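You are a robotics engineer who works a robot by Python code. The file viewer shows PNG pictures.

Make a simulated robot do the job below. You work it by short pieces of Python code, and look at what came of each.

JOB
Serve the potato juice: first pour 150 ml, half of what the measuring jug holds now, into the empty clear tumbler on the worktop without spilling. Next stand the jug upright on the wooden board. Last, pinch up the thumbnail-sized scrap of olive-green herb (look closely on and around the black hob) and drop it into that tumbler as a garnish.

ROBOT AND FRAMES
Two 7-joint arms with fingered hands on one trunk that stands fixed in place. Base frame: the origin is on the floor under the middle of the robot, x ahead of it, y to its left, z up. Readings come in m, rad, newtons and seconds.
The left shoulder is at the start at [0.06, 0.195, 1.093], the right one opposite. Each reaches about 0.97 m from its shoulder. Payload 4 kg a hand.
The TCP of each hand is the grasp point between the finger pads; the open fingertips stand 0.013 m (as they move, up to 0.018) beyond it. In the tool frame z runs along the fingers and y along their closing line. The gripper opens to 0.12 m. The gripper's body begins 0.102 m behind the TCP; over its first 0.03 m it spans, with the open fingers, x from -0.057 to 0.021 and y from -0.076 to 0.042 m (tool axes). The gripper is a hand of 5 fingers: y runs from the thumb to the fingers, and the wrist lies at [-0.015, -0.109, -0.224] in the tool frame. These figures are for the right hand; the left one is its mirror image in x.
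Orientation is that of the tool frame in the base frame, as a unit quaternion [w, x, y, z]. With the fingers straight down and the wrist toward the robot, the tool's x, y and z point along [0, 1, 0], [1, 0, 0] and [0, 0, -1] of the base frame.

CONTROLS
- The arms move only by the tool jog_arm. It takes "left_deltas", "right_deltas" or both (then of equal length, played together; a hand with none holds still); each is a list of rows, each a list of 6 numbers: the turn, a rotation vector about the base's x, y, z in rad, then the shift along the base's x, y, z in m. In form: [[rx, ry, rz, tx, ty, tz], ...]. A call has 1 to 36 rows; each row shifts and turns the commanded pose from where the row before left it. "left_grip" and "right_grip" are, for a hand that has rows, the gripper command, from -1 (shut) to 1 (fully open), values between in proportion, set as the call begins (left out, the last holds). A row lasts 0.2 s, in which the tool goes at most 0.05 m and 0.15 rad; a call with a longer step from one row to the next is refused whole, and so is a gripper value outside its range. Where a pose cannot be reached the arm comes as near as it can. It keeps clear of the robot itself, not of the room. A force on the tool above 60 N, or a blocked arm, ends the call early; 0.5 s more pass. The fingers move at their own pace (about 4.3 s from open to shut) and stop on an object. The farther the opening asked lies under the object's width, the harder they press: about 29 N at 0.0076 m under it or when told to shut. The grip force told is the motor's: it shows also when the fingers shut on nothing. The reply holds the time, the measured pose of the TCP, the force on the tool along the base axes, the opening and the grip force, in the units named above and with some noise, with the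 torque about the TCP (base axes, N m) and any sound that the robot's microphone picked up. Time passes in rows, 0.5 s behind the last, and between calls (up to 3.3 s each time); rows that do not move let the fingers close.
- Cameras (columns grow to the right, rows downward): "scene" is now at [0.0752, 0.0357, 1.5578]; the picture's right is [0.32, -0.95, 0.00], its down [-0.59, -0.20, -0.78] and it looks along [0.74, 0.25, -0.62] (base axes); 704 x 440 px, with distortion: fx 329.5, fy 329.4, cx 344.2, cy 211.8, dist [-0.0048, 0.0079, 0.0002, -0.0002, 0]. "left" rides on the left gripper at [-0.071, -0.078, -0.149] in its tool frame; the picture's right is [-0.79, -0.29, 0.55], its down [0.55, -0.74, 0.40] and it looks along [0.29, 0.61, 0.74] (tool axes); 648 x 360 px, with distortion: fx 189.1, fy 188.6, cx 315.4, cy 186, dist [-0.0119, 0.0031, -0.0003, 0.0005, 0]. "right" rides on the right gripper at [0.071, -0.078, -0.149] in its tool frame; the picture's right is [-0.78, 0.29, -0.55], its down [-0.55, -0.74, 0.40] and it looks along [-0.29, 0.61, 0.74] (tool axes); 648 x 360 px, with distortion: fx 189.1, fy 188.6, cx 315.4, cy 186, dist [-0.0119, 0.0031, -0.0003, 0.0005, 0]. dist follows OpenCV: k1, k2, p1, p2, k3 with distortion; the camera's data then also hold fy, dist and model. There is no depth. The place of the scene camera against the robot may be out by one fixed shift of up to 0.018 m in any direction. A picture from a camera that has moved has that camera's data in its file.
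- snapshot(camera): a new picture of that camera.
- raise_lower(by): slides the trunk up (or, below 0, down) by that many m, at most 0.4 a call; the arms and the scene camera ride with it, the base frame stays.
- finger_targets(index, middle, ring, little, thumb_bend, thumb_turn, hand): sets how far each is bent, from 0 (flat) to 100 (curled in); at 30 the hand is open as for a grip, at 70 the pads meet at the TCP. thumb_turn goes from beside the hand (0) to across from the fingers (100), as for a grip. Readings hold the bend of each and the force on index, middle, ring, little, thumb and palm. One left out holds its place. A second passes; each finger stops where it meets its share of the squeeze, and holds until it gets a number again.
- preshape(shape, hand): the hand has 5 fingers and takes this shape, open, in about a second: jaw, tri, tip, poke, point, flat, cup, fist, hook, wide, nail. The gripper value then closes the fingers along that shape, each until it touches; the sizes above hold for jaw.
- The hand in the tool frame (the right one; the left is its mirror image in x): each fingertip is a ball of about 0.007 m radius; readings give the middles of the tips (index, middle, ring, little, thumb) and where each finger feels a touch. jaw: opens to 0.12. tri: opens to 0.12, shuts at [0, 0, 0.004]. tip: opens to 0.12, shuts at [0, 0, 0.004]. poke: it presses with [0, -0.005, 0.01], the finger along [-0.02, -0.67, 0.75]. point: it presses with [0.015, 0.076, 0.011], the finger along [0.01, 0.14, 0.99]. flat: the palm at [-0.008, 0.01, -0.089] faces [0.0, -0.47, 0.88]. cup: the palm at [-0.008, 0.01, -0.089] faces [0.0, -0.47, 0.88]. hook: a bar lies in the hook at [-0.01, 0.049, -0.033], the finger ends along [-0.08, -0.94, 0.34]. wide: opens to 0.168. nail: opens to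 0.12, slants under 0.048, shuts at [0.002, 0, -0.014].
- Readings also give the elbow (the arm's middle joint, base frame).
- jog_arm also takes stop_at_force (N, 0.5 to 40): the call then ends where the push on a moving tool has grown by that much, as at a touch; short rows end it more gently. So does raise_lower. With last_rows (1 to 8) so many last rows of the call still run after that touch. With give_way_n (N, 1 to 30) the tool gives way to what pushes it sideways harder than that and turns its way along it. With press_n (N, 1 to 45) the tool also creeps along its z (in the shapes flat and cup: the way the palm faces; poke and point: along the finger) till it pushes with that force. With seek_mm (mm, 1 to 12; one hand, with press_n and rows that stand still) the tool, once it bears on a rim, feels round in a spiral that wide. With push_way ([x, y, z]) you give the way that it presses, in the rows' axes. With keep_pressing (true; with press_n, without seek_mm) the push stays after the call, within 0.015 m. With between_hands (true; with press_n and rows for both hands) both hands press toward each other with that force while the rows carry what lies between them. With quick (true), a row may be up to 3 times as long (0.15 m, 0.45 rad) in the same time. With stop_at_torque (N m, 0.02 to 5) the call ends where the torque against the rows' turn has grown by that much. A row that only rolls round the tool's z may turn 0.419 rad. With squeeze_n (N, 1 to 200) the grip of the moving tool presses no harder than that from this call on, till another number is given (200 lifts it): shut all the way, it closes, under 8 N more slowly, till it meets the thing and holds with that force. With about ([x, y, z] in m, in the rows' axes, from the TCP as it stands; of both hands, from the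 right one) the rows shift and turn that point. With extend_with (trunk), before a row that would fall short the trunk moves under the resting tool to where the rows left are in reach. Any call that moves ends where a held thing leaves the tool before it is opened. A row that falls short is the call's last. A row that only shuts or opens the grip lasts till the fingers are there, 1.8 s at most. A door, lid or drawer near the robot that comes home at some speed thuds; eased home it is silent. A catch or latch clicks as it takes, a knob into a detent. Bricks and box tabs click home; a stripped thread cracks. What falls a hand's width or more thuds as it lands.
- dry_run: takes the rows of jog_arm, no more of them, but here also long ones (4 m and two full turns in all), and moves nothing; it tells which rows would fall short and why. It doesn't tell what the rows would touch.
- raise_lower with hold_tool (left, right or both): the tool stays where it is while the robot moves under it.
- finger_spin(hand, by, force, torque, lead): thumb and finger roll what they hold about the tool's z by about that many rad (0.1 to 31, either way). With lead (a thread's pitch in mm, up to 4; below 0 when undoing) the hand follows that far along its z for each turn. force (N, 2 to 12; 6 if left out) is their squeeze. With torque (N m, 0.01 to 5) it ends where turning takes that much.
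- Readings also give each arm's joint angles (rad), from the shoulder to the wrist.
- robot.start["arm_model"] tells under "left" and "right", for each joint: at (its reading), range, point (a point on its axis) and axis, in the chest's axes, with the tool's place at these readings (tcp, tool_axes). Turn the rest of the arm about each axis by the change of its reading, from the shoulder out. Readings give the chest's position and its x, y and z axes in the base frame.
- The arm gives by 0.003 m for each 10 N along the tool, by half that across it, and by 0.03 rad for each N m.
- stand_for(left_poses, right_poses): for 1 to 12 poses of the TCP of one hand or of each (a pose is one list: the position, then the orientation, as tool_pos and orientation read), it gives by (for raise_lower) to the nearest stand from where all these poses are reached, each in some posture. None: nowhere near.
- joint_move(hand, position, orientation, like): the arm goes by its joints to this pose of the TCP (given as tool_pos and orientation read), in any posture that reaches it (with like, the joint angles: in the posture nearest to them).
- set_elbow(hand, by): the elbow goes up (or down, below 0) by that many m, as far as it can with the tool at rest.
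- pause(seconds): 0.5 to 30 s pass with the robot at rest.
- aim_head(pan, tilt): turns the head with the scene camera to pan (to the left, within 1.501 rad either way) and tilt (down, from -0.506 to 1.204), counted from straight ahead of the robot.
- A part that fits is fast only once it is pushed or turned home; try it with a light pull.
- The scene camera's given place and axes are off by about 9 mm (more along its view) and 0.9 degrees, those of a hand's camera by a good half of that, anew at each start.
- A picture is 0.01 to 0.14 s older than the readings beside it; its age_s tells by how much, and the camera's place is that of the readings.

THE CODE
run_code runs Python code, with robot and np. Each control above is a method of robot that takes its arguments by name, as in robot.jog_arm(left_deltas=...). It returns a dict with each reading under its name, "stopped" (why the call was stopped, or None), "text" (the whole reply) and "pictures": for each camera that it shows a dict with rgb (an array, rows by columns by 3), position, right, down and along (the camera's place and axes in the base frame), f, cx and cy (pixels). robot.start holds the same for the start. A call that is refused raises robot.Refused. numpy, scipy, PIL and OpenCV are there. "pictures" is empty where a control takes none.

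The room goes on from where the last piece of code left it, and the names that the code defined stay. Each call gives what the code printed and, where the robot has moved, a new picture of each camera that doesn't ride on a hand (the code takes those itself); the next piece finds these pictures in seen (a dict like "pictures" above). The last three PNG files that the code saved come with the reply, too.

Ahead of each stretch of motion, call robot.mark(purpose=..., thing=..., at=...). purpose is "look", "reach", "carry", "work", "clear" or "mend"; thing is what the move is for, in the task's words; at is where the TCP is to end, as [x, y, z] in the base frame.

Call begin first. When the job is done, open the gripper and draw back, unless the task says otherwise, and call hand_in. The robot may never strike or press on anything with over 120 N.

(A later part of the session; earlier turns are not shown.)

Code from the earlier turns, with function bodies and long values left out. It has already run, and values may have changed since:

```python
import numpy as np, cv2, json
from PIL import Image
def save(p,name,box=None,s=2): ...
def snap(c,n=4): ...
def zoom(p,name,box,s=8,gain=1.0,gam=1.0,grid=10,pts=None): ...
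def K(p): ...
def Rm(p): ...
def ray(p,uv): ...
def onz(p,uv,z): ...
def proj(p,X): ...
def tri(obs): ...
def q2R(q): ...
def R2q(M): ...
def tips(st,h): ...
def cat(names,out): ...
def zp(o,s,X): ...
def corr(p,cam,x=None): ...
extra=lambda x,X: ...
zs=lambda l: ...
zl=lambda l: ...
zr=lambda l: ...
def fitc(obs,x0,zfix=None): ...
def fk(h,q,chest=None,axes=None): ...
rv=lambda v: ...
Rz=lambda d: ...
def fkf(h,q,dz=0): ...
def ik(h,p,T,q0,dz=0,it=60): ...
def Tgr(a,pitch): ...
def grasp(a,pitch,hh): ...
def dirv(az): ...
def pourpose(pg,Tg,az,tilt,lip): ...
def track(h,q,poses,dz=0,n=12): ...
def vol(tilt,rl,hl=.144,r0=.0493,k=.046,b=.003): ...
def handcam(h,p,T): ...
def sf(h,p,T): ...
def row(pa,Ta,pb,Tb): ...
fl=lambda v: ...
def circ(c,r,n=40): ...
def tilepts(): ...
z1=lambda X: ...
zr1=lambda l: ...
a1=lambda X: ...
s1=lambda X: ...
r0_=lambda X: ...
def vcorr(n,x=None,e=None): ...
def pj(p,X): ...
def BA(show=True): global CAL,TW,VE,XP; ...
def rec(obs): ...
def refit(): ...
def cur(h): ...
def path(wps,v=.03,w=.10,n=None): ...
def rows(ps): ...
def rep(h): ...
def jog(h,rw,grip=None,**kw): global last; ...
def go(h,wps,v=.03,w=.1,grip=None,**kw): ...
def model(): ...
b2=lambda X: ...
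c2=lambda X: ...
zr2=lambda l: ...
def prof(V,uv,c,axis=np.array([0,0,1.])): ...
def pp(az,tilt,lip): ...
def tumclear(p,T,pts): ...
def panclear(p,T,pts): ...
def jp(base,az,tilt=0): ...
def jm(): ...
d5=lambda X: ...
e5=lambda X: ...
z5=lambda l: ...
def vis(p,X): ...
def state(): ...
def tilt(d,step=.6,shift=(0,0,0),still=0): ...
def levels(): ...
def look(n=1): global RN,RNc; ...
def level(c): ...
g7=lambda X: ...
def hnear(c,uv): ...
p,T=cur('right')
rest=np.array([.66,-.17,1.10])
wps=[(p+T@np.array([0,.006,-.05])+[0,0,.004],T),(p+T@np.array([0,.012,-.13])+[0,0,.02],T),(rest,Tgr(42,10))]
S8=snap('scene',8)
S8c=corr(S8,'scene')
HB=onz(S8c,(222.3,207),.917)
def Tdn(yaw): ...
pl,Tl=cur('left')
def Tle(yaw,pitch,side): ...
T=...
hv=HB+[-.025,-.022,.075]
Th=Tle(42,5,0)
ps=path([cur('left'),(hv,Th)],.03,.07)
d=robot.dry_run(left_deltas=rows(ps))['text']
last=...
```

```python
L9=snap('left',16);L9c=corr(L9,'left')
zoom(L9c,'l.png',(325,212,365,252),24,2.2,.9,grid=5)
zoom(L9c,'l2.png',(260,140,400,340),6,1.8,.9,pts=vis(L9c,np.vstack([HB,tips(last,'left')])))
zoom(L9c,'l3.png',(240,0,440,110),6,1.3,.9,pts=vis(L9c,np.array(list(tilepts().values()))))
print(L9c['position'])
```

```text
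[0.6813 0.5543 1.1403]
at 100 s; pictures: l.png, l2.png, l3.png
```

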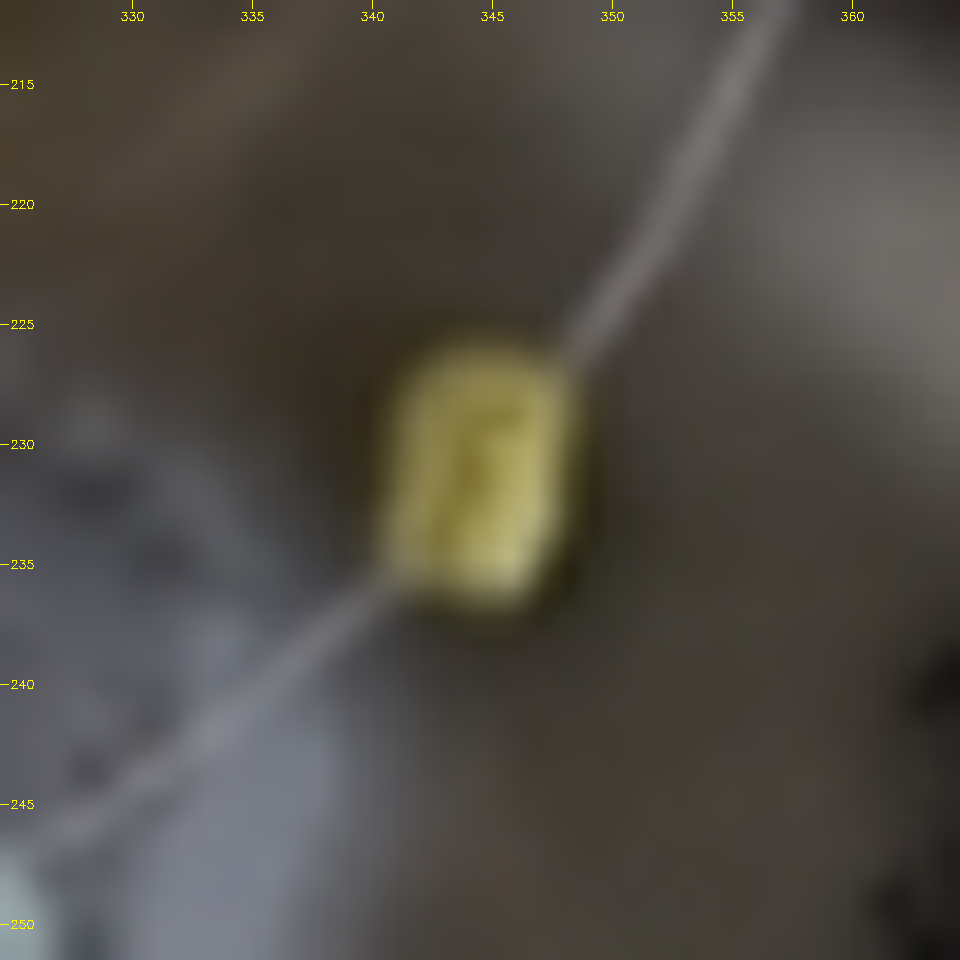

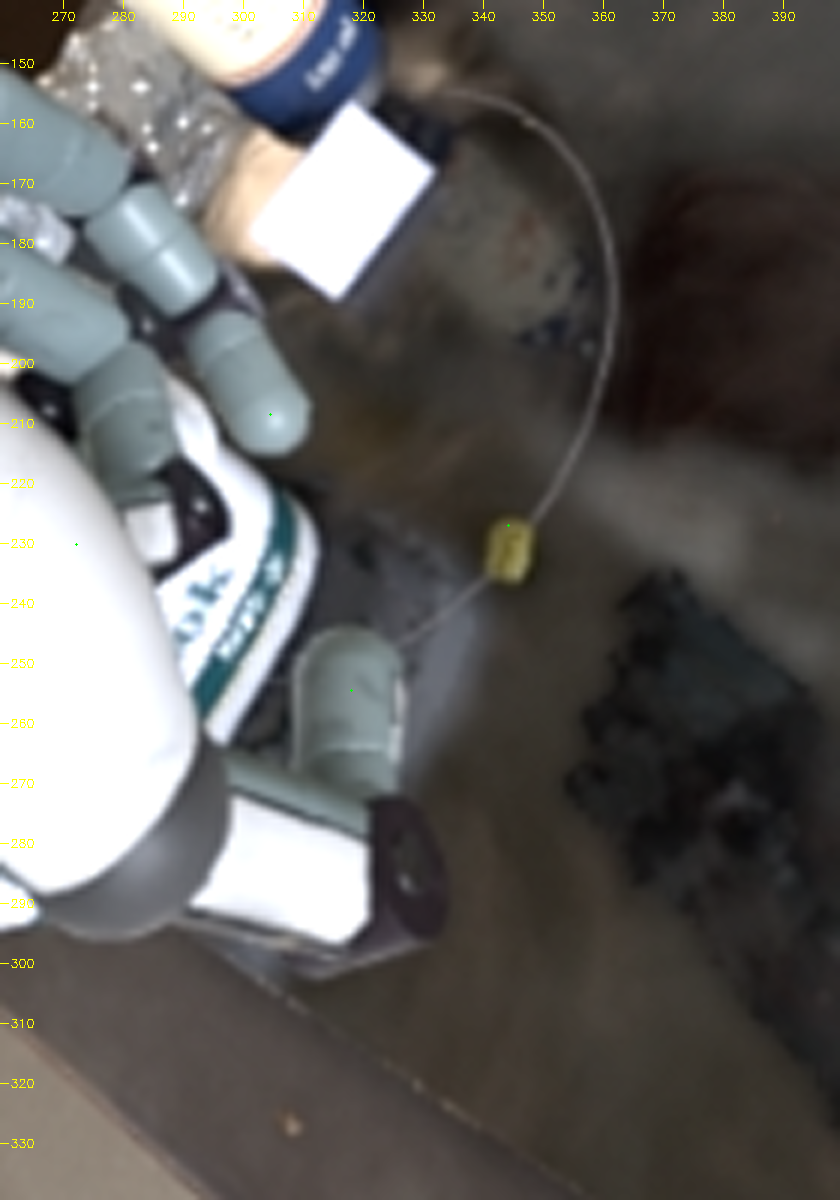

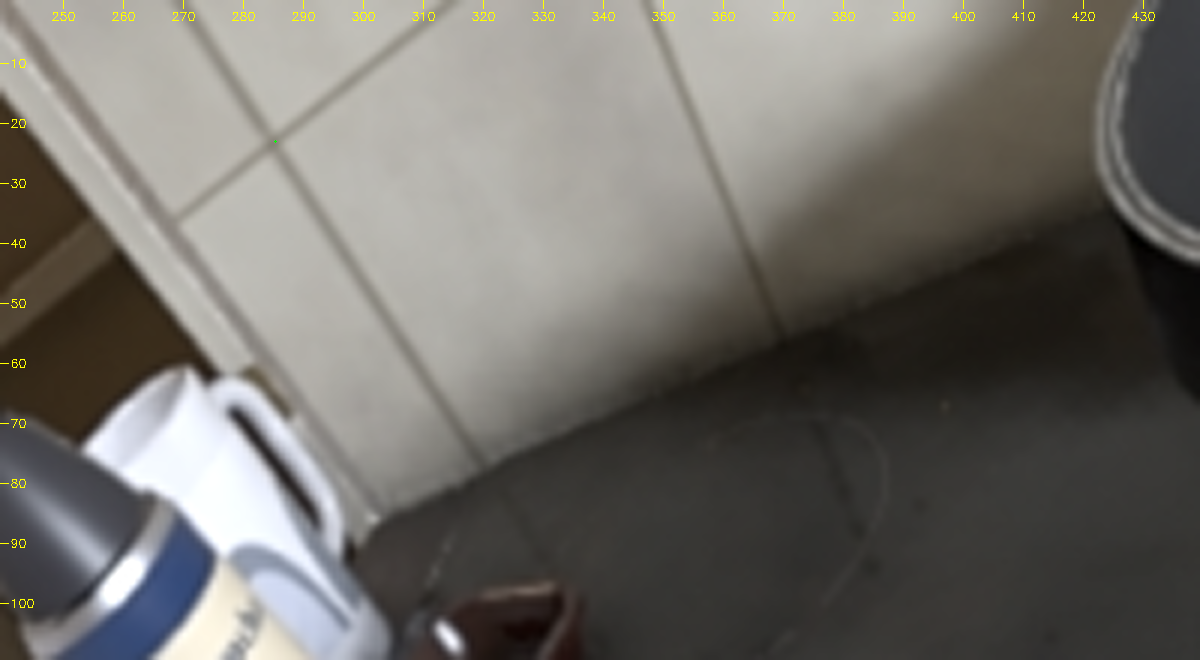

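```python
h9=lambda X:zp((325,212),24,X);k9=lambda X:zp((260,140),6,X);s8=lambda X:zp((195,180),18,X)
print('herb',tri([(L9c,h9((480,478))),(S8c,s8((502,502)))]))
print('card',tri([(L9c,k9((338,300))),(S8c,s8((328,260)))]),tri([(L9c,k9((436,172))),(S8c,s8((535,145)))]))
print('crumb',tri([(L9c,k9((290,1124))),(vcorr('S0'),zp((150,150),7,(315,580)))]))
print('crumb hob',tri([(L9c,b2((1006,742))),(vcorr('R0'),zp((0,0),6,(35,248)))]),tri([(L9c,b2((1245,375))),(vcorr('R0'),zp((0,0),6,(705,263)))]))
for z in (.914,.917):
    O=np.array([onz(L9c,h9(X),z) for X in [(410,380),(480,345),(572,380),(560,500),(525,598),(460,600),(388,560),(395,460)]]);print(O.mean(0));print((O-O.mean(0))[:,:2].T*1000)
    print(cv2.minAreaRect((O[:,:2]*1000).astype(np.float32)))
for X in [(318,555),(290,620),(222,742)]:print('tub',onz(L9c,k9(X),.915))
print('can',onz(L9c,k9((345,125)),.915))
def ortho(c,ctr,z,half=.03,n=600):
    g=np.linspace(half,-half,n);X,Y=np.meshgrid(g,g,indexing='ij');u=pj(c,np.c_[X.ravel()+ctr[0],Y.ravel()+ctr[1],np.full(n*n,z)]).astype(np.float32).reshape(n,n,2)
    return np.clip(cv2.remap(np.asarray(c['rgb'],np.float32),u[...,0],u[...,1],cv2.INTER_CUBIC)*2.2,0,255).astype(np.uint8)
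Image.fromarray(np.hstack([ortho(L9c,O.mean(0),.917),ortho(S8c,O.mean(0),.917)])).save('o.png')
```

```text
herb (array([0.7197, 0.6873, 0.9216]), [array([ 0.3, -0. ]), array([-0.1, -0. ])])
card (array([0.7771, 0.7668, 0.9184]), [array([0.3, 0.1]), array([-0.2, -0.1])]) (array([0.8186, 0.7485, 0.9202]), [array([-0.1,  0. ]), array([0., 0.])])
crumb (array([0.5992, 0.7009, 0.9148]), [array([-0.4, -0. ]), array([0.2, 0.1])])
crumb hob (array([0.6653, 0.5762, 0.9191]), [array([ 0.7, -0.6]), array([-0.8, -0.1])]) (array([0.8262, 0.5157, 0.9177]), [array([ 0.4, -1.2]), array([-0.3,  0.3])])
[0.7209 0.6928 0.914 ]
[[ 4.5405  7.4718  6.714  -0.0489 -5.82   -6.8862 -5.7969 -0.1743]
 [ 5.9468  2.1883 -4.2411 -5.7711 -5.4837 -1.5767  3.6765  5.2609]]
((721.2637329101562, 692.6351928710938), (14.83484935760498, 10.787718772888184), 12.748064994812012)
[0.7203 0.6909 0.917 ]
[[ 4.4803  7.3727  6.625  -0.0482 -5.7428 -6.7949 -5.7201 -0.1719]
 [ 5.868   2.1593 -4.1848 -5.6946 -5.411  -1.5558  3.6278  5.1911]]
((720.7335815429688, 690.801513671875), (14.638157844543457, 10.644654273986816), 12.74824047088623)
tub [0.7078 0.7446 0.915 ]
tub [0.6905 0.7458 0.915 ]
tub [0.6579 0.7527 0.915 ]
can [0.8398 0.7962 0.915 ]
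at 100 s; pictures: o.png
```

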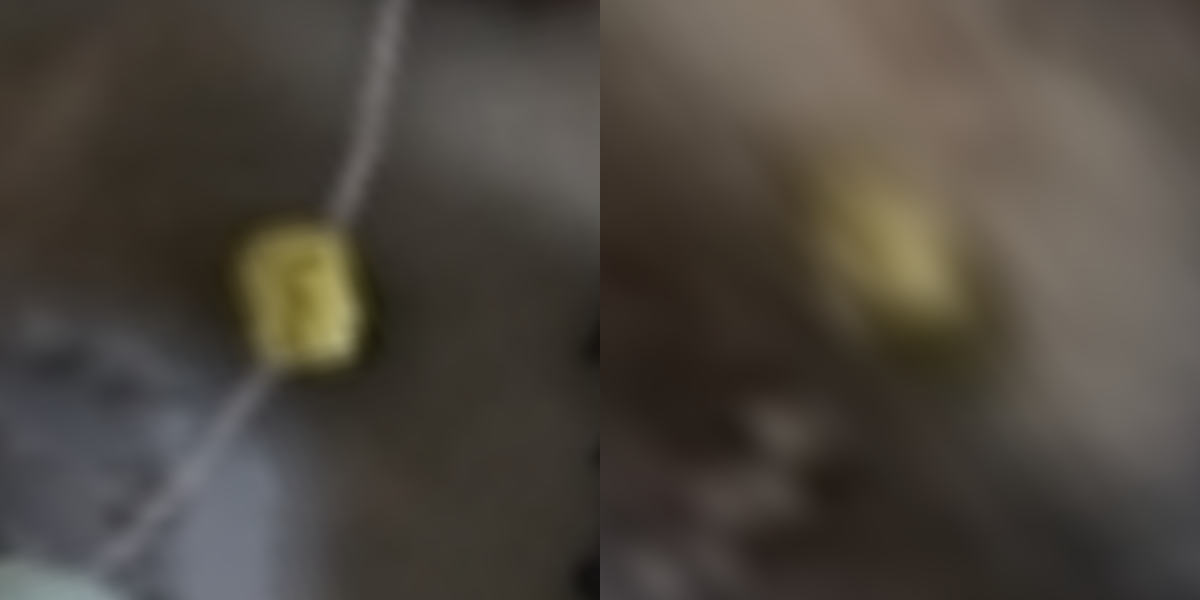

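```python
HB=np.array([.720,.6885,.917]);pl,Tl=cur('left')
for yaw,pi,si in [(13,4,-12),(13,6,-6),(18,4,-6),(18,3,-10),(22,2,-6),(22,3,-5),(22,4,-4),(25,2,-4),(25,3,0),(30,1,-3),(30,2,0),(40,0,0),(45,0,0)]:
    T=Tle(yaw,pi,si);g=HB+[0,0,-.006];q,e=ik('left',g,T,last['left_joint angles'],it=200)
    print(yaw,pi,si,np.round(q,2),round(e,4),robot.dry_run(left_deltas=[row(pl,Tl,g+[0,0,.015],T),[0,0,0,0,0,-.015]]+[[0,0,0,.0032,.0024,0]]*6)['text'].split('\n')[0][:110])
```

```text
13 4 -12 [ 0.72  0.96  0.43  0.84 -0.9   0.55 -0.03] 0.0 every row is in reach
13 6 -6 [ 0.79  0.99  0.58  0.78 -0.82  0.58 -0.13] 0.0002 every row is in reach
18 4 -6 [ 0.73  1.    0.49  0.74 -0.84  0.61 -0.01] 0.0001 left hand would fall short: row 7, 8 (row 7: the arm is stretched; short by 0.003 m and 0.0 rad; no clear post
18 3 -10 [ 0.69  0.99  0.4   0.78 -0.89  0.6   0.06] 0.0 left hand would fall short: row 8 (row 8: the arm is stretched; short by 0.004 m and 0.0 rad; no clear posture
22 2 -6 [ 0.69  1.03  0.44  0.67 -0.85  0.68  0.06] 0.0001 left hand would fall short: row 6, 7, 8 (row 6: the arm is stretched; short by 0.003 m and 0.0 rad; no clear p
22 3 -5 [ 0.7   1.02  0.45  0.71 -0.84  0.64  0.07] 0.0 left hand would fall short: row 7, 8 (row 7: the arm is stretched; short by 0.005 m and 0.0 rad; no clear post
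22 4 -4 [ 0.72  1.    0.45  0.74 -0.83  0.61  0.08] 0.0 left hand would fall short: row 7, 8 (row 7: the arm is stretched; short by 0.003 m and 0.0 rad; no clear post
25 2 -4 [ 0.68  1.04  0.43  0.65 -0.84  0.69  0.11] 0.0001 left hand would fall short: row 6, 7, 8 (row 6: the arm is stretched; short by 0.005 m and 0.0 rad; no clear p
25 3 0 [ 0.72  1.04  0.5   0.64 -0.8   0.69  0.07] 0.0001 left hand would fall short: row 6, 7, 8 (row 6: the arm is stretched; short by 0.004 m and 0.0 rad; no clear p
30 1 -3 [ 0.65  1.06  0.39  0.6  -0.85  0.73  0.21] 0.0001 left hand would fall short: row 6, 7, 8 (row 6: the arm is stretched; short by 0.007 m and 0.0 rad; no clear p
30 2 0 [ 0.68  1.04  0.42  0.64 -0.81  0.69  0.2 ] 0.0 left hand would fall short: row 6, 7, 8 (row 6: the arm is stretched; short by 0.004 m and 0.0 rad; no clear p
40 0 0 [ 0.62  1.09  0.32  0.55 -0.84  0.77  0.41] 0.0001 left hand would fall short: row 5, 6, 7, 8 (row 5: the arm is stretched; short by 0.004 m and 0.0 rad; no clea
45 0 0 [ 0.59  1.08  0.25  0.57 -0.86  0.77  0.54] 0.0001 left hand would fall short: row 5, 6, 7, 8 (row 5: the arm is stretched; short by 0.003 m and 0.0 rad; no clea
at 100 s; pictures: scene
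```

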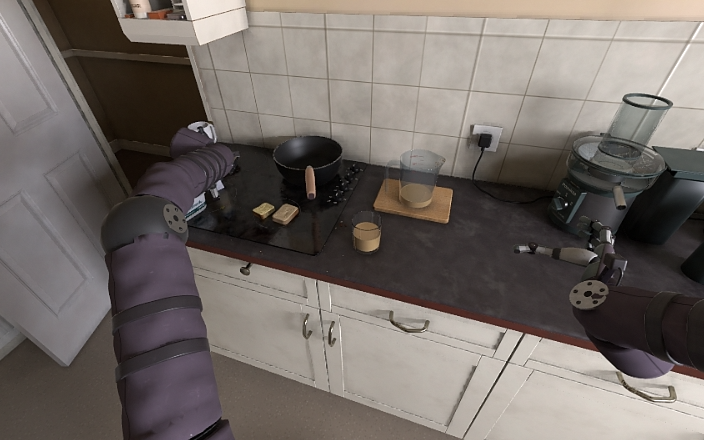

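```python
Tp=Tle(17,2,-4)
MID=np.array([-.001,0,-.008])
g=HB-Tp@MID
ps=path([(pl,Tl),(g+[-.008,-.008,.04],Tle(24,3.5,-3)),(g+[0,0,.013],Tp)],.014,.06)
d=robot.dry_run(left_deltas=rows(ps)+[[0,0,0,0,0,-.013]])['text'];print(len(ps),d)
print(robot.dry_run(left_deltas=rows(ps)+[[0,0,0,0,0,-.013]]+[[0,0,0,.0016,.0012,0]]*8)['text'][:200])
if 'every row' in d:
    robot.mark(purpose='reach',thing='scrap of olive-green herb',at=fl(g))
    jog('left',rows(ps),grip=.026/.06-1);rep('left');print(last['left_fingertips'],ps[-1][0],tips(last,'left'))
    L10=snap('left',10);L10c=corr(L10,'left');S10=snap('scene',4);S10c=corr(S10,'scene')
    zoom(L10c,'l.png',(265,180,365,300),10,1.8,.8,pts=vis(L10c,np.vstack([HB,tips(last,'left')])))
    zoom(S10c,'s.png',(180,160,270,240),12,1.6,.8)
```

```text
11 every row is in reach
left fingertips at the last pose, as now bent (base frame): [[0.744, 0.696, 0.923], [0.71, 0.691, 0.965], [0.703, 0.705, 0.976], [0.698, 0.716, 0.984], [0.698, 0.682, 0.922]]
every row is in reach
left fingertips at the last pose, as now bent (base frame): [[0.756, 0.705, 0.923], [0.723, 0.7, 0.965], [0.716, 0.714, 0.976], [0.711, 0.726, 0.984], [0.71, 0.691, 0.922]]
t 102.2 stopped None {}
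  tool_pos [0.7244, 0.6931, 0.9327]
  orientation [-0.021, 0.592, 0.804, 0.049]
  force [-2.3, -3.4, 13.6]
  wrist_torque [0.8, -0.08, 0.12]
  width 0.0261
  grip_force 0.1
  bend [70.0, 93.0, 95.0, 97.0, 50.0, 100.0]
  finger forces [0.0, 0.0, 0.0, 13.4, 0.0, 0.1]
  joint angles [0.693, 1.087, 0.59, 0.487, -0.82, 0.785, -0.162]
  elbow [0.3241, 0.4237, 1.1545]
  left_touch [None, None, None, [0.0477, 0.0167, -0.0447], None]
  left joints allow a turn about the tool's z of [0.0, -0.873]
[[-0.0013, 0.0199, -0.0129], [0.0077, -0.0081, -0.0567], [0.0236, -0.0104, -0.0661], [0.037, -0.011, -0.0739], [-0.0007, -0.0217, -0.0138]] [0.7198 0.6901 0.9221] [[0.7435 0.6964 0.9465]
 [0.713  0.6922 0.9893]
 [0.7058 0.7056 1.    ]
 [0.7011 0.7174 1.009 ]
 [0.7036 0.6846 0.9452]]
at 102 s; pictures: scene, l.png, s.png
```

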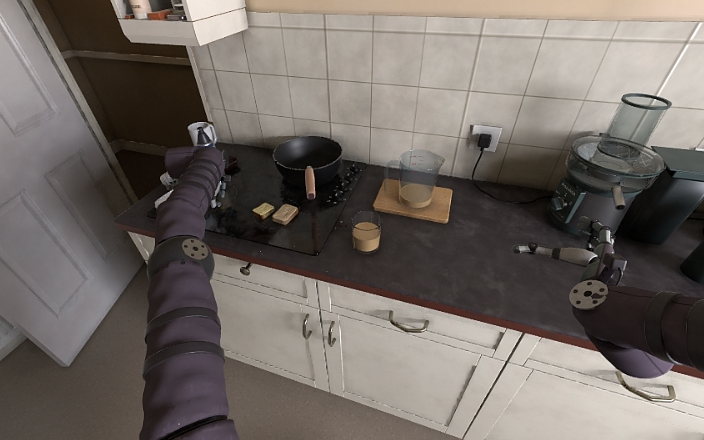

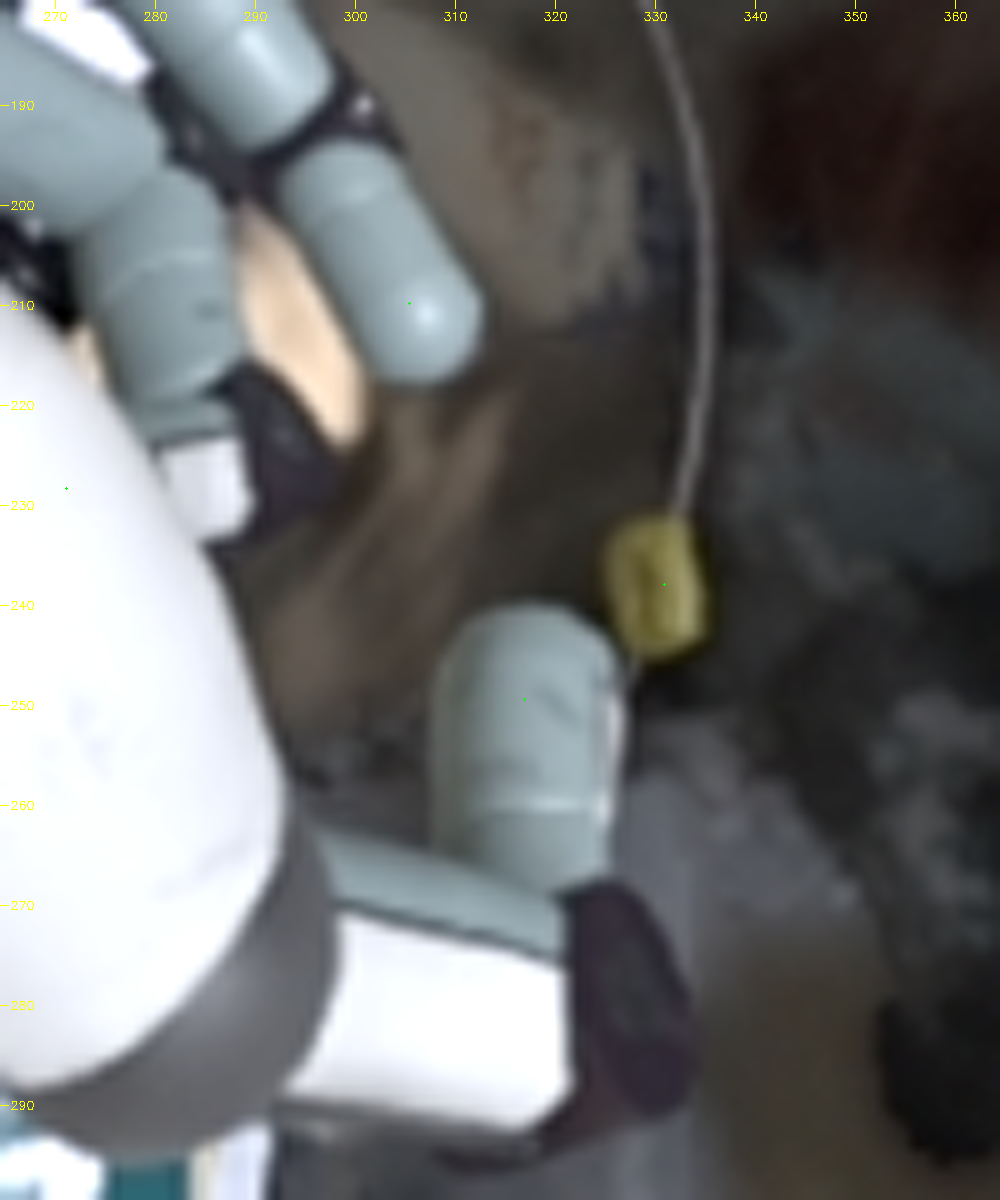

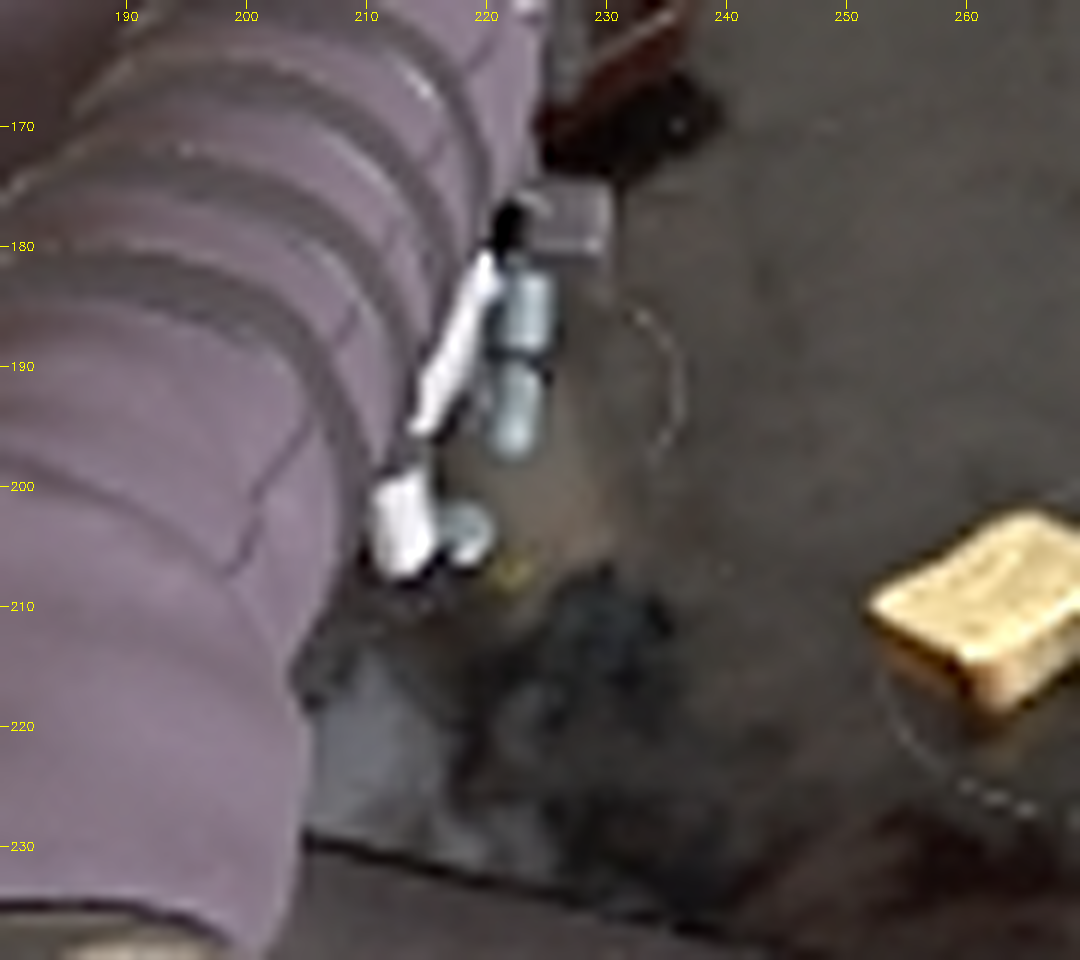

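```python
pl,Tl=cur('left');tc=pl+Tl@np.array(last['left_touch'][3]);print(tc)
print(proj(S8c,tc),proj(L9c,tc))
zoom(S8c,'a.png',(150,170,230,235),10,1,1.3,pts=proj(S8c,tc));zoom(L9c,'b.png',(205,180,335,310),5,1,1.3,pts=proj(L9c,tc));cat(['a.png','b.png'],'c1.png')
zoom(L10c,'l.png',(140,120,420,360),4,1.2,1)
zoom(S10c,'s.png',(130,150,250,250),8,1.2,1)
for z in (.97,.975,.98):print(z,onz(S8c,(205.5,191.5),z),onz(L9c,k9((215,440)),z),onz(L9c,k9((185,390)),z))
print(tri([(L9c,h9((480,478))),(L10c,zp((265,180),10,(655,586))),(S8c,s8((502,502)))]))
```

```text
[0.725  0.7387 0.9824]
[[204.244  188.0067]] [[290.2623 204.5732]]
0.97 [0.7241 0.7376 0.97  ] [0.7187 0.7373 0.97  ] [0.7286 0.7531 0.97  ]
0.975 [0.7185 0.7317 0.975 ] [0.7176 0.7319 0.975 ] [0.7272 0.7473 0.975 ]
0.98 [0.7129 0.7257 0.98  ] [0.7165 0.7265 0.98  ] [0.7258 0.7415 0.98  ]
(array([0.7191, 0.6868, 0.9219]), [array([0.4, 0.4]), array([-0.5, -0.7]), array([-0.1,  0. ])])
at 102 s; pictures: c1.png, l.png, s.png
```

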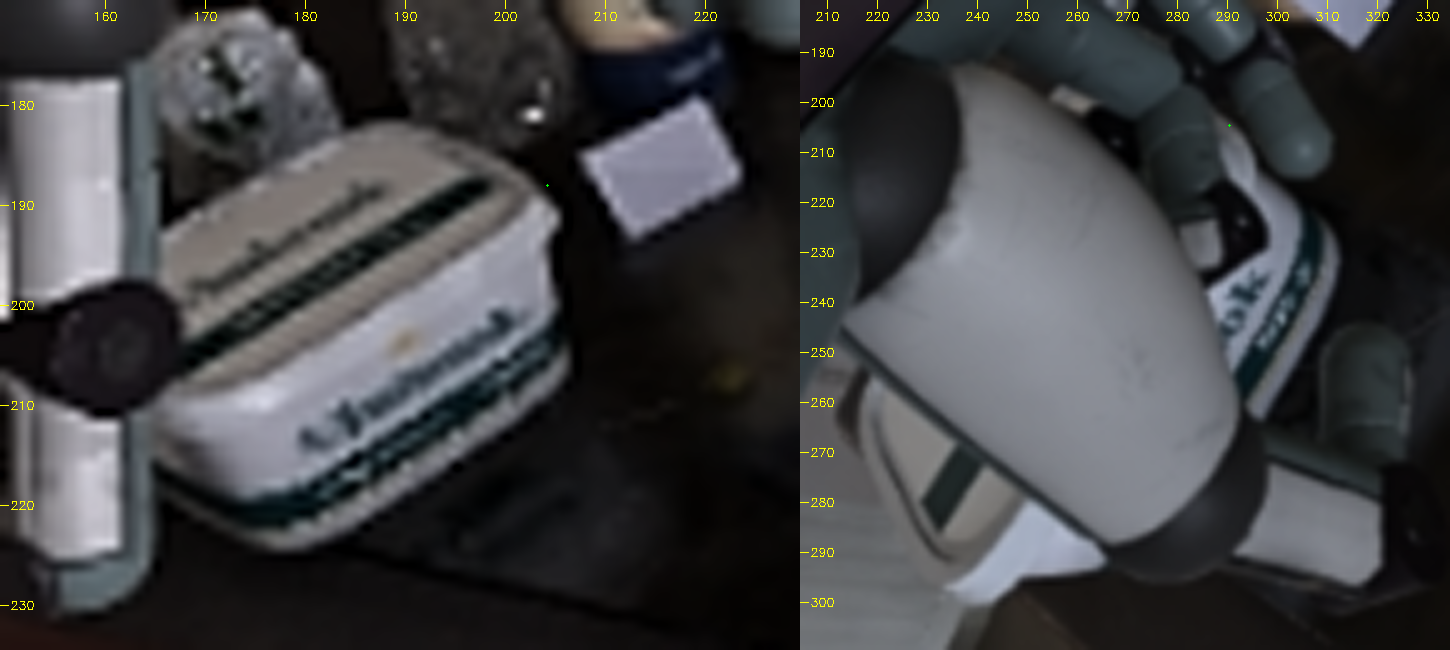

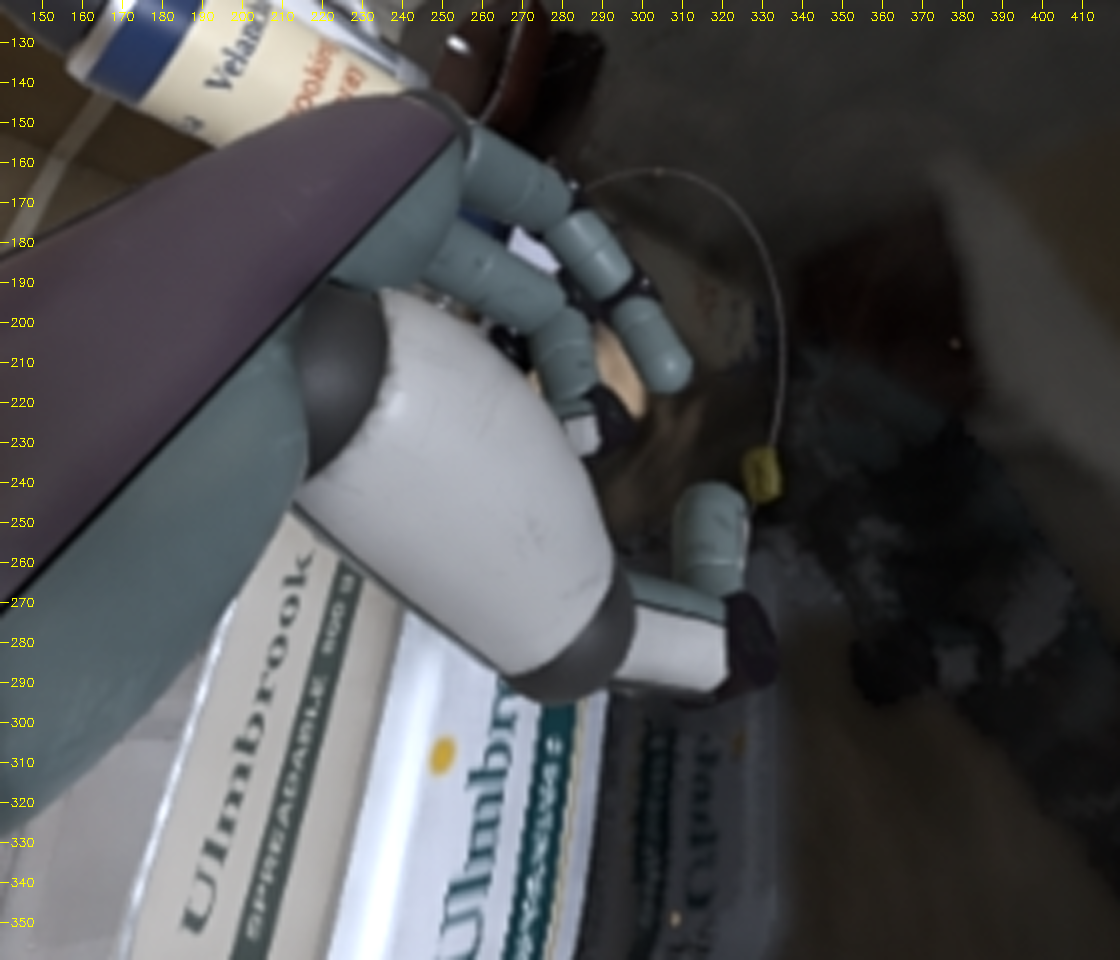

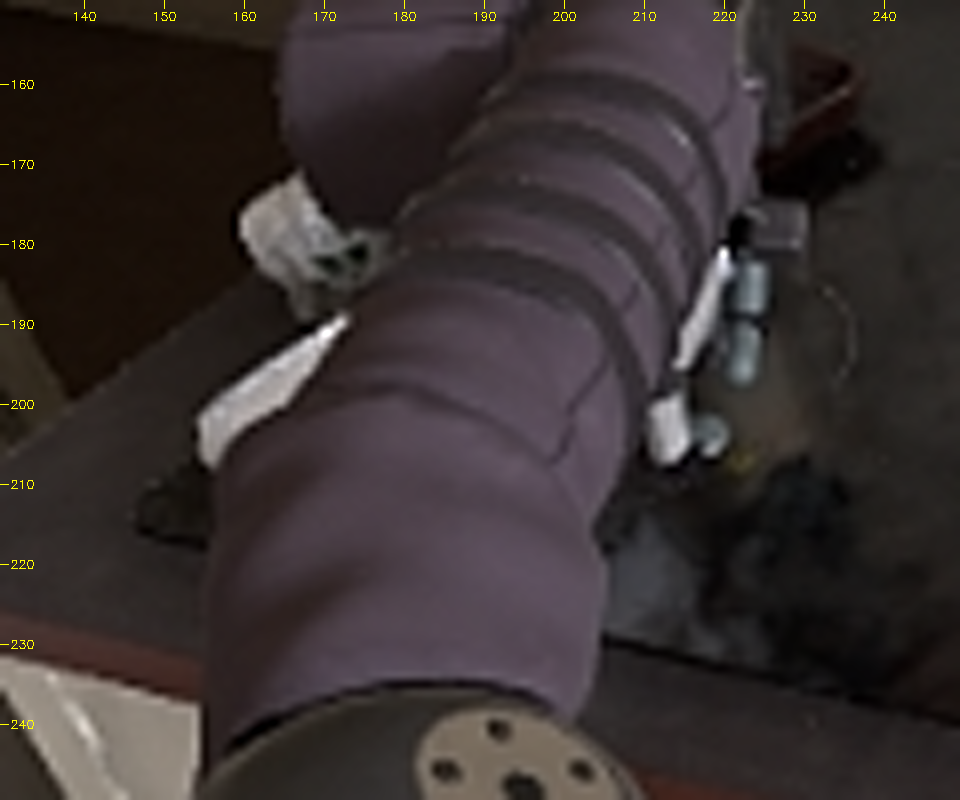

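```python
m10=lambda X:zp((140,120),4,X)
for X,z in [((402,625),.982),((330,950),.982),((440,660),.975),((385,950),.975),((607,700),.92),((578,950),.92),((230,600),.982),((125,950),.982)]:print(X,onz(L10c,m10(X),z))
for X in [(490,205),(240,385),(440,130),(530,185),(380,122),(165,235)]:print(X,onz(S8c,zp((150,170),10,X),.982))
HB=np.array([.7191,.6868,.9185])
KN=np.array([[.046,.02,-.052],[.041,-.005,-.053],[.037,-.011,-.074],[.047,.022,-.075],[.028,.028,-.043],[.025,-.002,-.042]])
BALL=np.array([-.001,-.0008,-.0135])
for yaw,si in [(13,-20),(13,-25),(8,-22),(8,-26),(8,-30),(3,-22),(3,-26)]:
    T=Tle(yaw,1,si);g=HB+[0,0,.0078]-T@BALL;X=g+KN@T.T
    print(yaw,si,X[0]+[0,.008,0],X[1]+[0,.008,0],robot.dry_run(left_deltas=[row(pl,Tl,g+[0,0,.02],T),[0,0,0,0,0,-.02]]+[[0,0,0,.0032,.0024,0]]*4)['text'].split('\n')[0][:70])
```

```text
(402, 625) [0.6852 0.7362 0.982 ]
(330, 950) [0.6342 0.7426 0.982 ]
(440, 660) [0.6788 0.7317 0.975 ]
(385, 950) [0.6336 0.7367 0.975 ]
(607, 700) [0.6723 0.7394 0.92  ]
(578, 950) [0.6236 0.7462 0.92  ]
(230, 600) [0.6992 0.8254 0.982 ]
(125, 950) [0.6251 0.831  0.982 ]
(490, 205) [0.7112 0.7496 0.982 ]
(240, 385) [0.6138 0.7608 0.982 ]
(440, 130) [0.7418 0.7926 0.982 ]
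(530, 185) [0.724  0.7445 0.982 ]
(380, 122) [0.7401 0.8145 0.982 ]
(165, 235) [0.6686 0.8365 0.982 ]
13 -20 [0.7315 0.7295 0.9789] [0.7083 0.7189 0.9777] every row is in reach
13 -25 [0.7325 0.7249 0.9814] [0.7093 0.7145 0.9798] every row is in reach
8 -22 [0.7347 0.7264 0.98  ] [0.7107 0.718  0.9786] every row is in reach
8 -26 [0.7352 0.7227 0.9819] [0.7112 0.7143 0.9801] every row is in reach
8 -30 [0.7357 0.7188 0.9835] [0.7117 0.7105 0.9814] every row is in reach
3 -22 [0.7374 0.725  0.98  ] [0.7127 0.7186 0.9786] every row is in reach
3 -26 [0.7376 0.7212 0.9819] [0.7129 0.7149 0.9801] every row is in reach
at 102 s; pictures: scene
```

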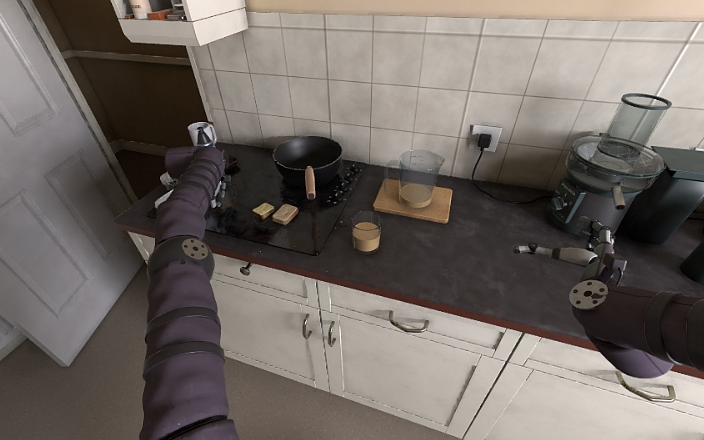

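```python
def pin(ball,T): return np.array(ball)-T@BALL,T
Tp2=Tle(8,1,-24);B0=HB+[0,-.001,.0078]
cmd=ps[-1]
ps2=path([cmd,(cmd[0]+[0,-.001,.012],Tle(16,2,-8)),pin(B0+[0,0,.012],Tp2)],.008,.06)
d=robot.dry_run(left_deltas=rows(ps2))['text'];print(len(ps2),d)
if 'every row' in d:
    robot.mark(purpose='mend',thing='scrap of herb: lean the hand clear of the butter tub',at=fl(ps2[-1][0]))
    jog('left',rows(ps2));rep('left');print(ps2[-1][0],R2q(Tp2),tips(last,'left')[[0,4]])
    L11=snap('left',8);L11c=corr(L11,'left');S11=snap('scene',4);S11c=corr(S11,'scene')
    zoom(L11c,'l.png',(265,180,365,300),10,1.8,.8,pts=vis(L11c,np.vstack([HB+[0,0,.0034],tips(last,'left')])))
    zoom(L11c,'l2.png',(140,120,420,360),4,1.2,1)
```

```text
10 every row is in reach
left fingertips at the last pose, as now bent (base frame): [[0.741, 0.689, 0.938], [0.713, 0.675, 0.981], [0.71, 0.686, 0.996], [0.707, 0.694, 1.009], [0.7, 0.683, 0.938]]
t 104.8 stopped None {}
  tool_pos [0.7202, 0.6923, 0.9275]
  orientation [-0.149, 0.641, 0.739, 0.144]
  force [-0.5, -0.1, -0.2]
  wrist_torque [-0.01, 0.03, -0.01]
  width 0.0261
  grip_force 0.2
  bend [70.0, 93.0, 95.0, 96.0, 50.0, 100.0]
  finger forces [0.0, 0.0, 0.1, 0.0, 0.0, 0.0]
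  joint angles [0.62, 0.899, 0.222, 0.949, -0.995, 0.469, 0.021]
  elbow [0.31, 0.4163, 1.215]
  left joints allow a turn about the tool's z of [0.349, 0.0]
[0.7192 0.6923 0.9264] [np.float64(-0.15130695539148295), np.float64(0.6403288239340537), np.float64(0.7393795759699509), np.float64(0.14283922825291098)] [[0.7405 0.6886 0.9392]
 [0.6993 0.6831 0.9394]]
at 105 s; pictures: scene, l.png, l2.png
```

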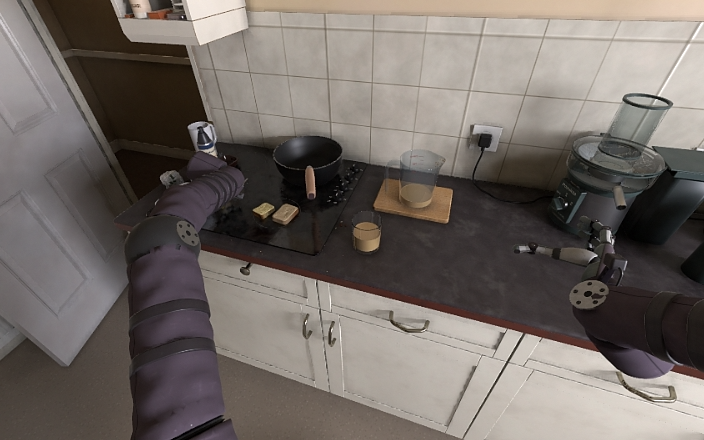

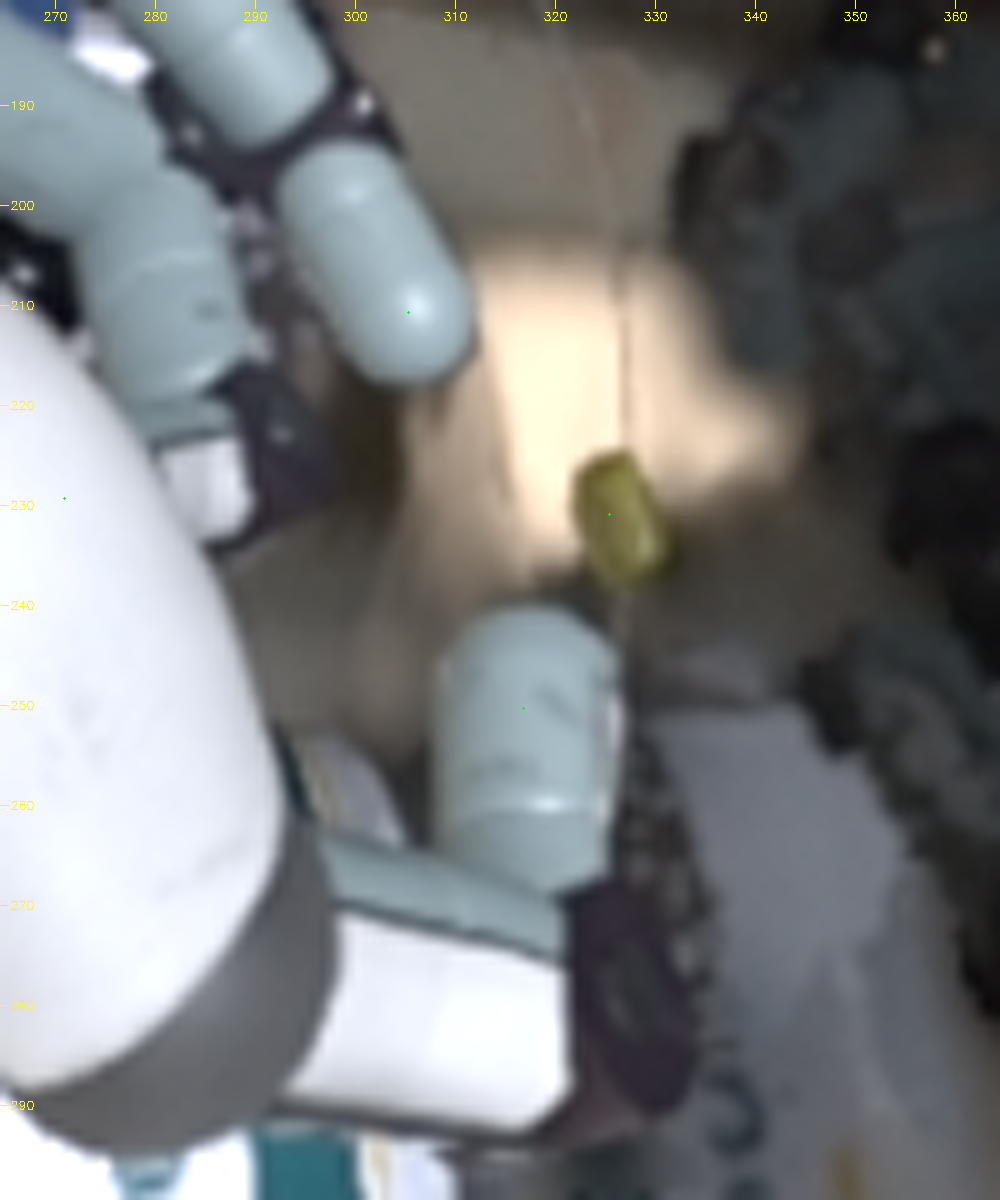

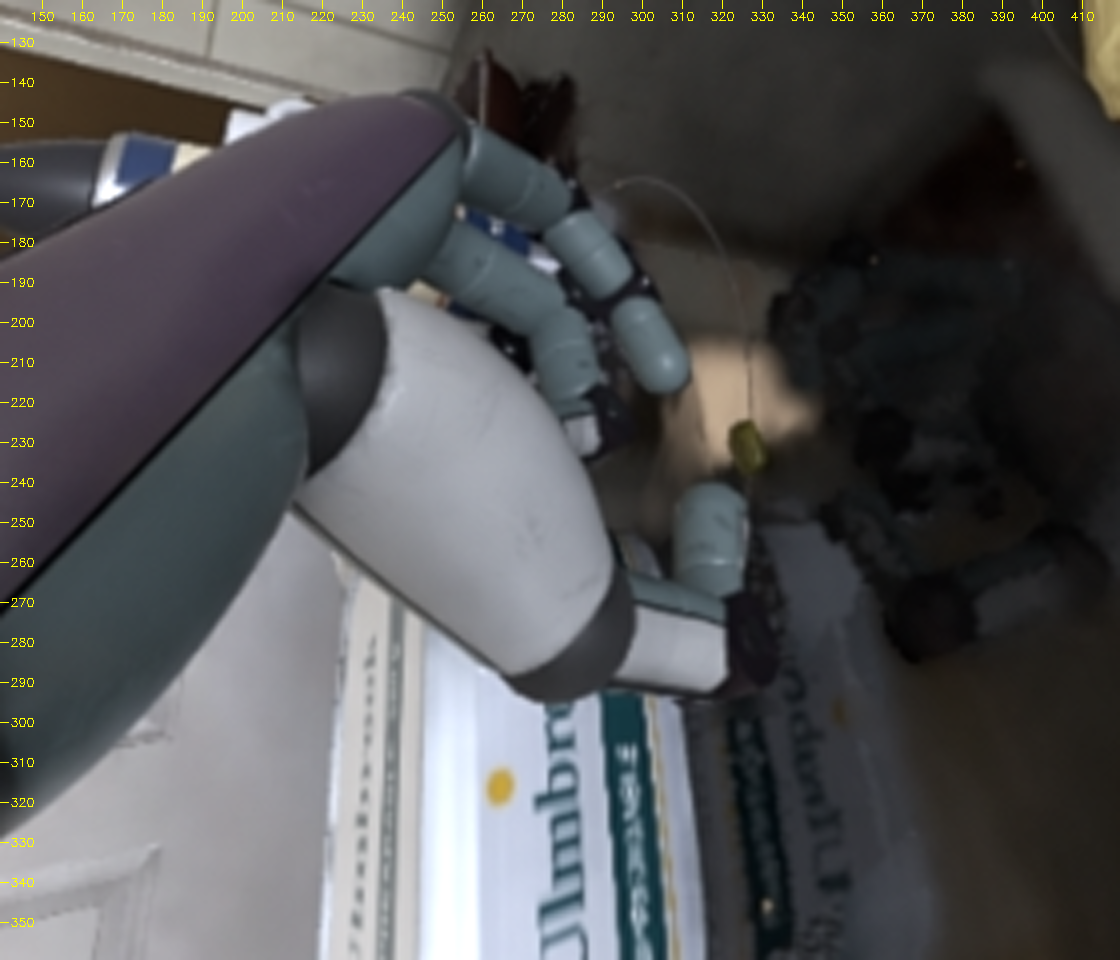

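```python
Hx,e=tri([(L9c,h9((480,478))),(L10c,zp((265,180),10,(655,586))),(L11c,zp((265,180),10,(620,519)))]);print(Hx,e)
print('tub dot',tri([(L10c,m10((443,755))),(L11c,m10((500,787)))]),tri([(S8c,zp((150,170),10,(402,344))),(L11c,m10((500,787)))]))
mid=tips(last,'left')[[0,4]].mean(0);dxy=np.array([.7192,.6862])-mid[:2];print(dxy)
robot.mark(purpose='reach',thing='scrap of olive-green herb',at=fl(pin(B0,Tp2)[0]))
jog('left',[[0,0,0,dxy[0]/2,dxy[1]/2,-.004]]*2+[[0,0,0,0,0,-.001]]*10,stop_at_force=2.5);rep('left');print(tips(last,'left')[[0,4]])
def lk():
    global LN,LNc
    LN=snap('left',4);LNc=corr(LN,'left');zoom(LNc,'l.png',(265,180,365,300),10,1.8,.8,pts=vis(LNc,np.vstack([Hx,tips(last,'left')])))
lk()
```

```text
[0.7199 0.6894 0.9183] [array([0.2, 0.2]), array([-0.5, -0.2]), array([ 0.2, -0.1])]
tub dot (array([0.6623, 0.7378, 0.9673]), [array([ 0., -0.]), array([-0.,  0.])]) (array([0.6629, 0.7512, 0.9626]), [array([0. , 0.1]), array([-0.3, -0.1])])
[-0.0007  0.0003]
t 107.2 stopped stopped in row 9 (left hand): the force on the tool changed by as much as was asked; the commanded pose now lies on the row's line, as far along as the tool got {}
  tool_pos [0.7181, 0.6922, 0.9131]
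  orientation [-0.149, 0.642, 0.738, 0.144]
  force [-0.8, 0.8, 0.2]
  wrist_torque [0.0, 0.01, -0.04]
  width 0.0261
  grip_force 0.0
  bend [70.0, 93.0, 95.0, 96.0, 50.0, 100.0]
  finger forces [0.0, 0.0, 0.1, 0.1, 0.6, 0.0]
  joint angles [0.618, 0.909, 0.197, 0.967, -1.0, 0.44, 0.044]
  elbow [0.3083, 0.4166, 1.213]
  left_touch [None, None, None, None, [-0.0058, -0.0163, -0.0077]]
  left joints allow a turn about the tool's z of [0.349, 0.0]
  stopped in row 9 (left hand) the force on the tool changed by as much as was asked; the commanded pose now lies on the row's line, as far along as the tool got
[[0.7384 0.6885 0.9248]
 [0.6972 0.6831 0.925 ]]
at 107 s; pictures: scene, l.png
```

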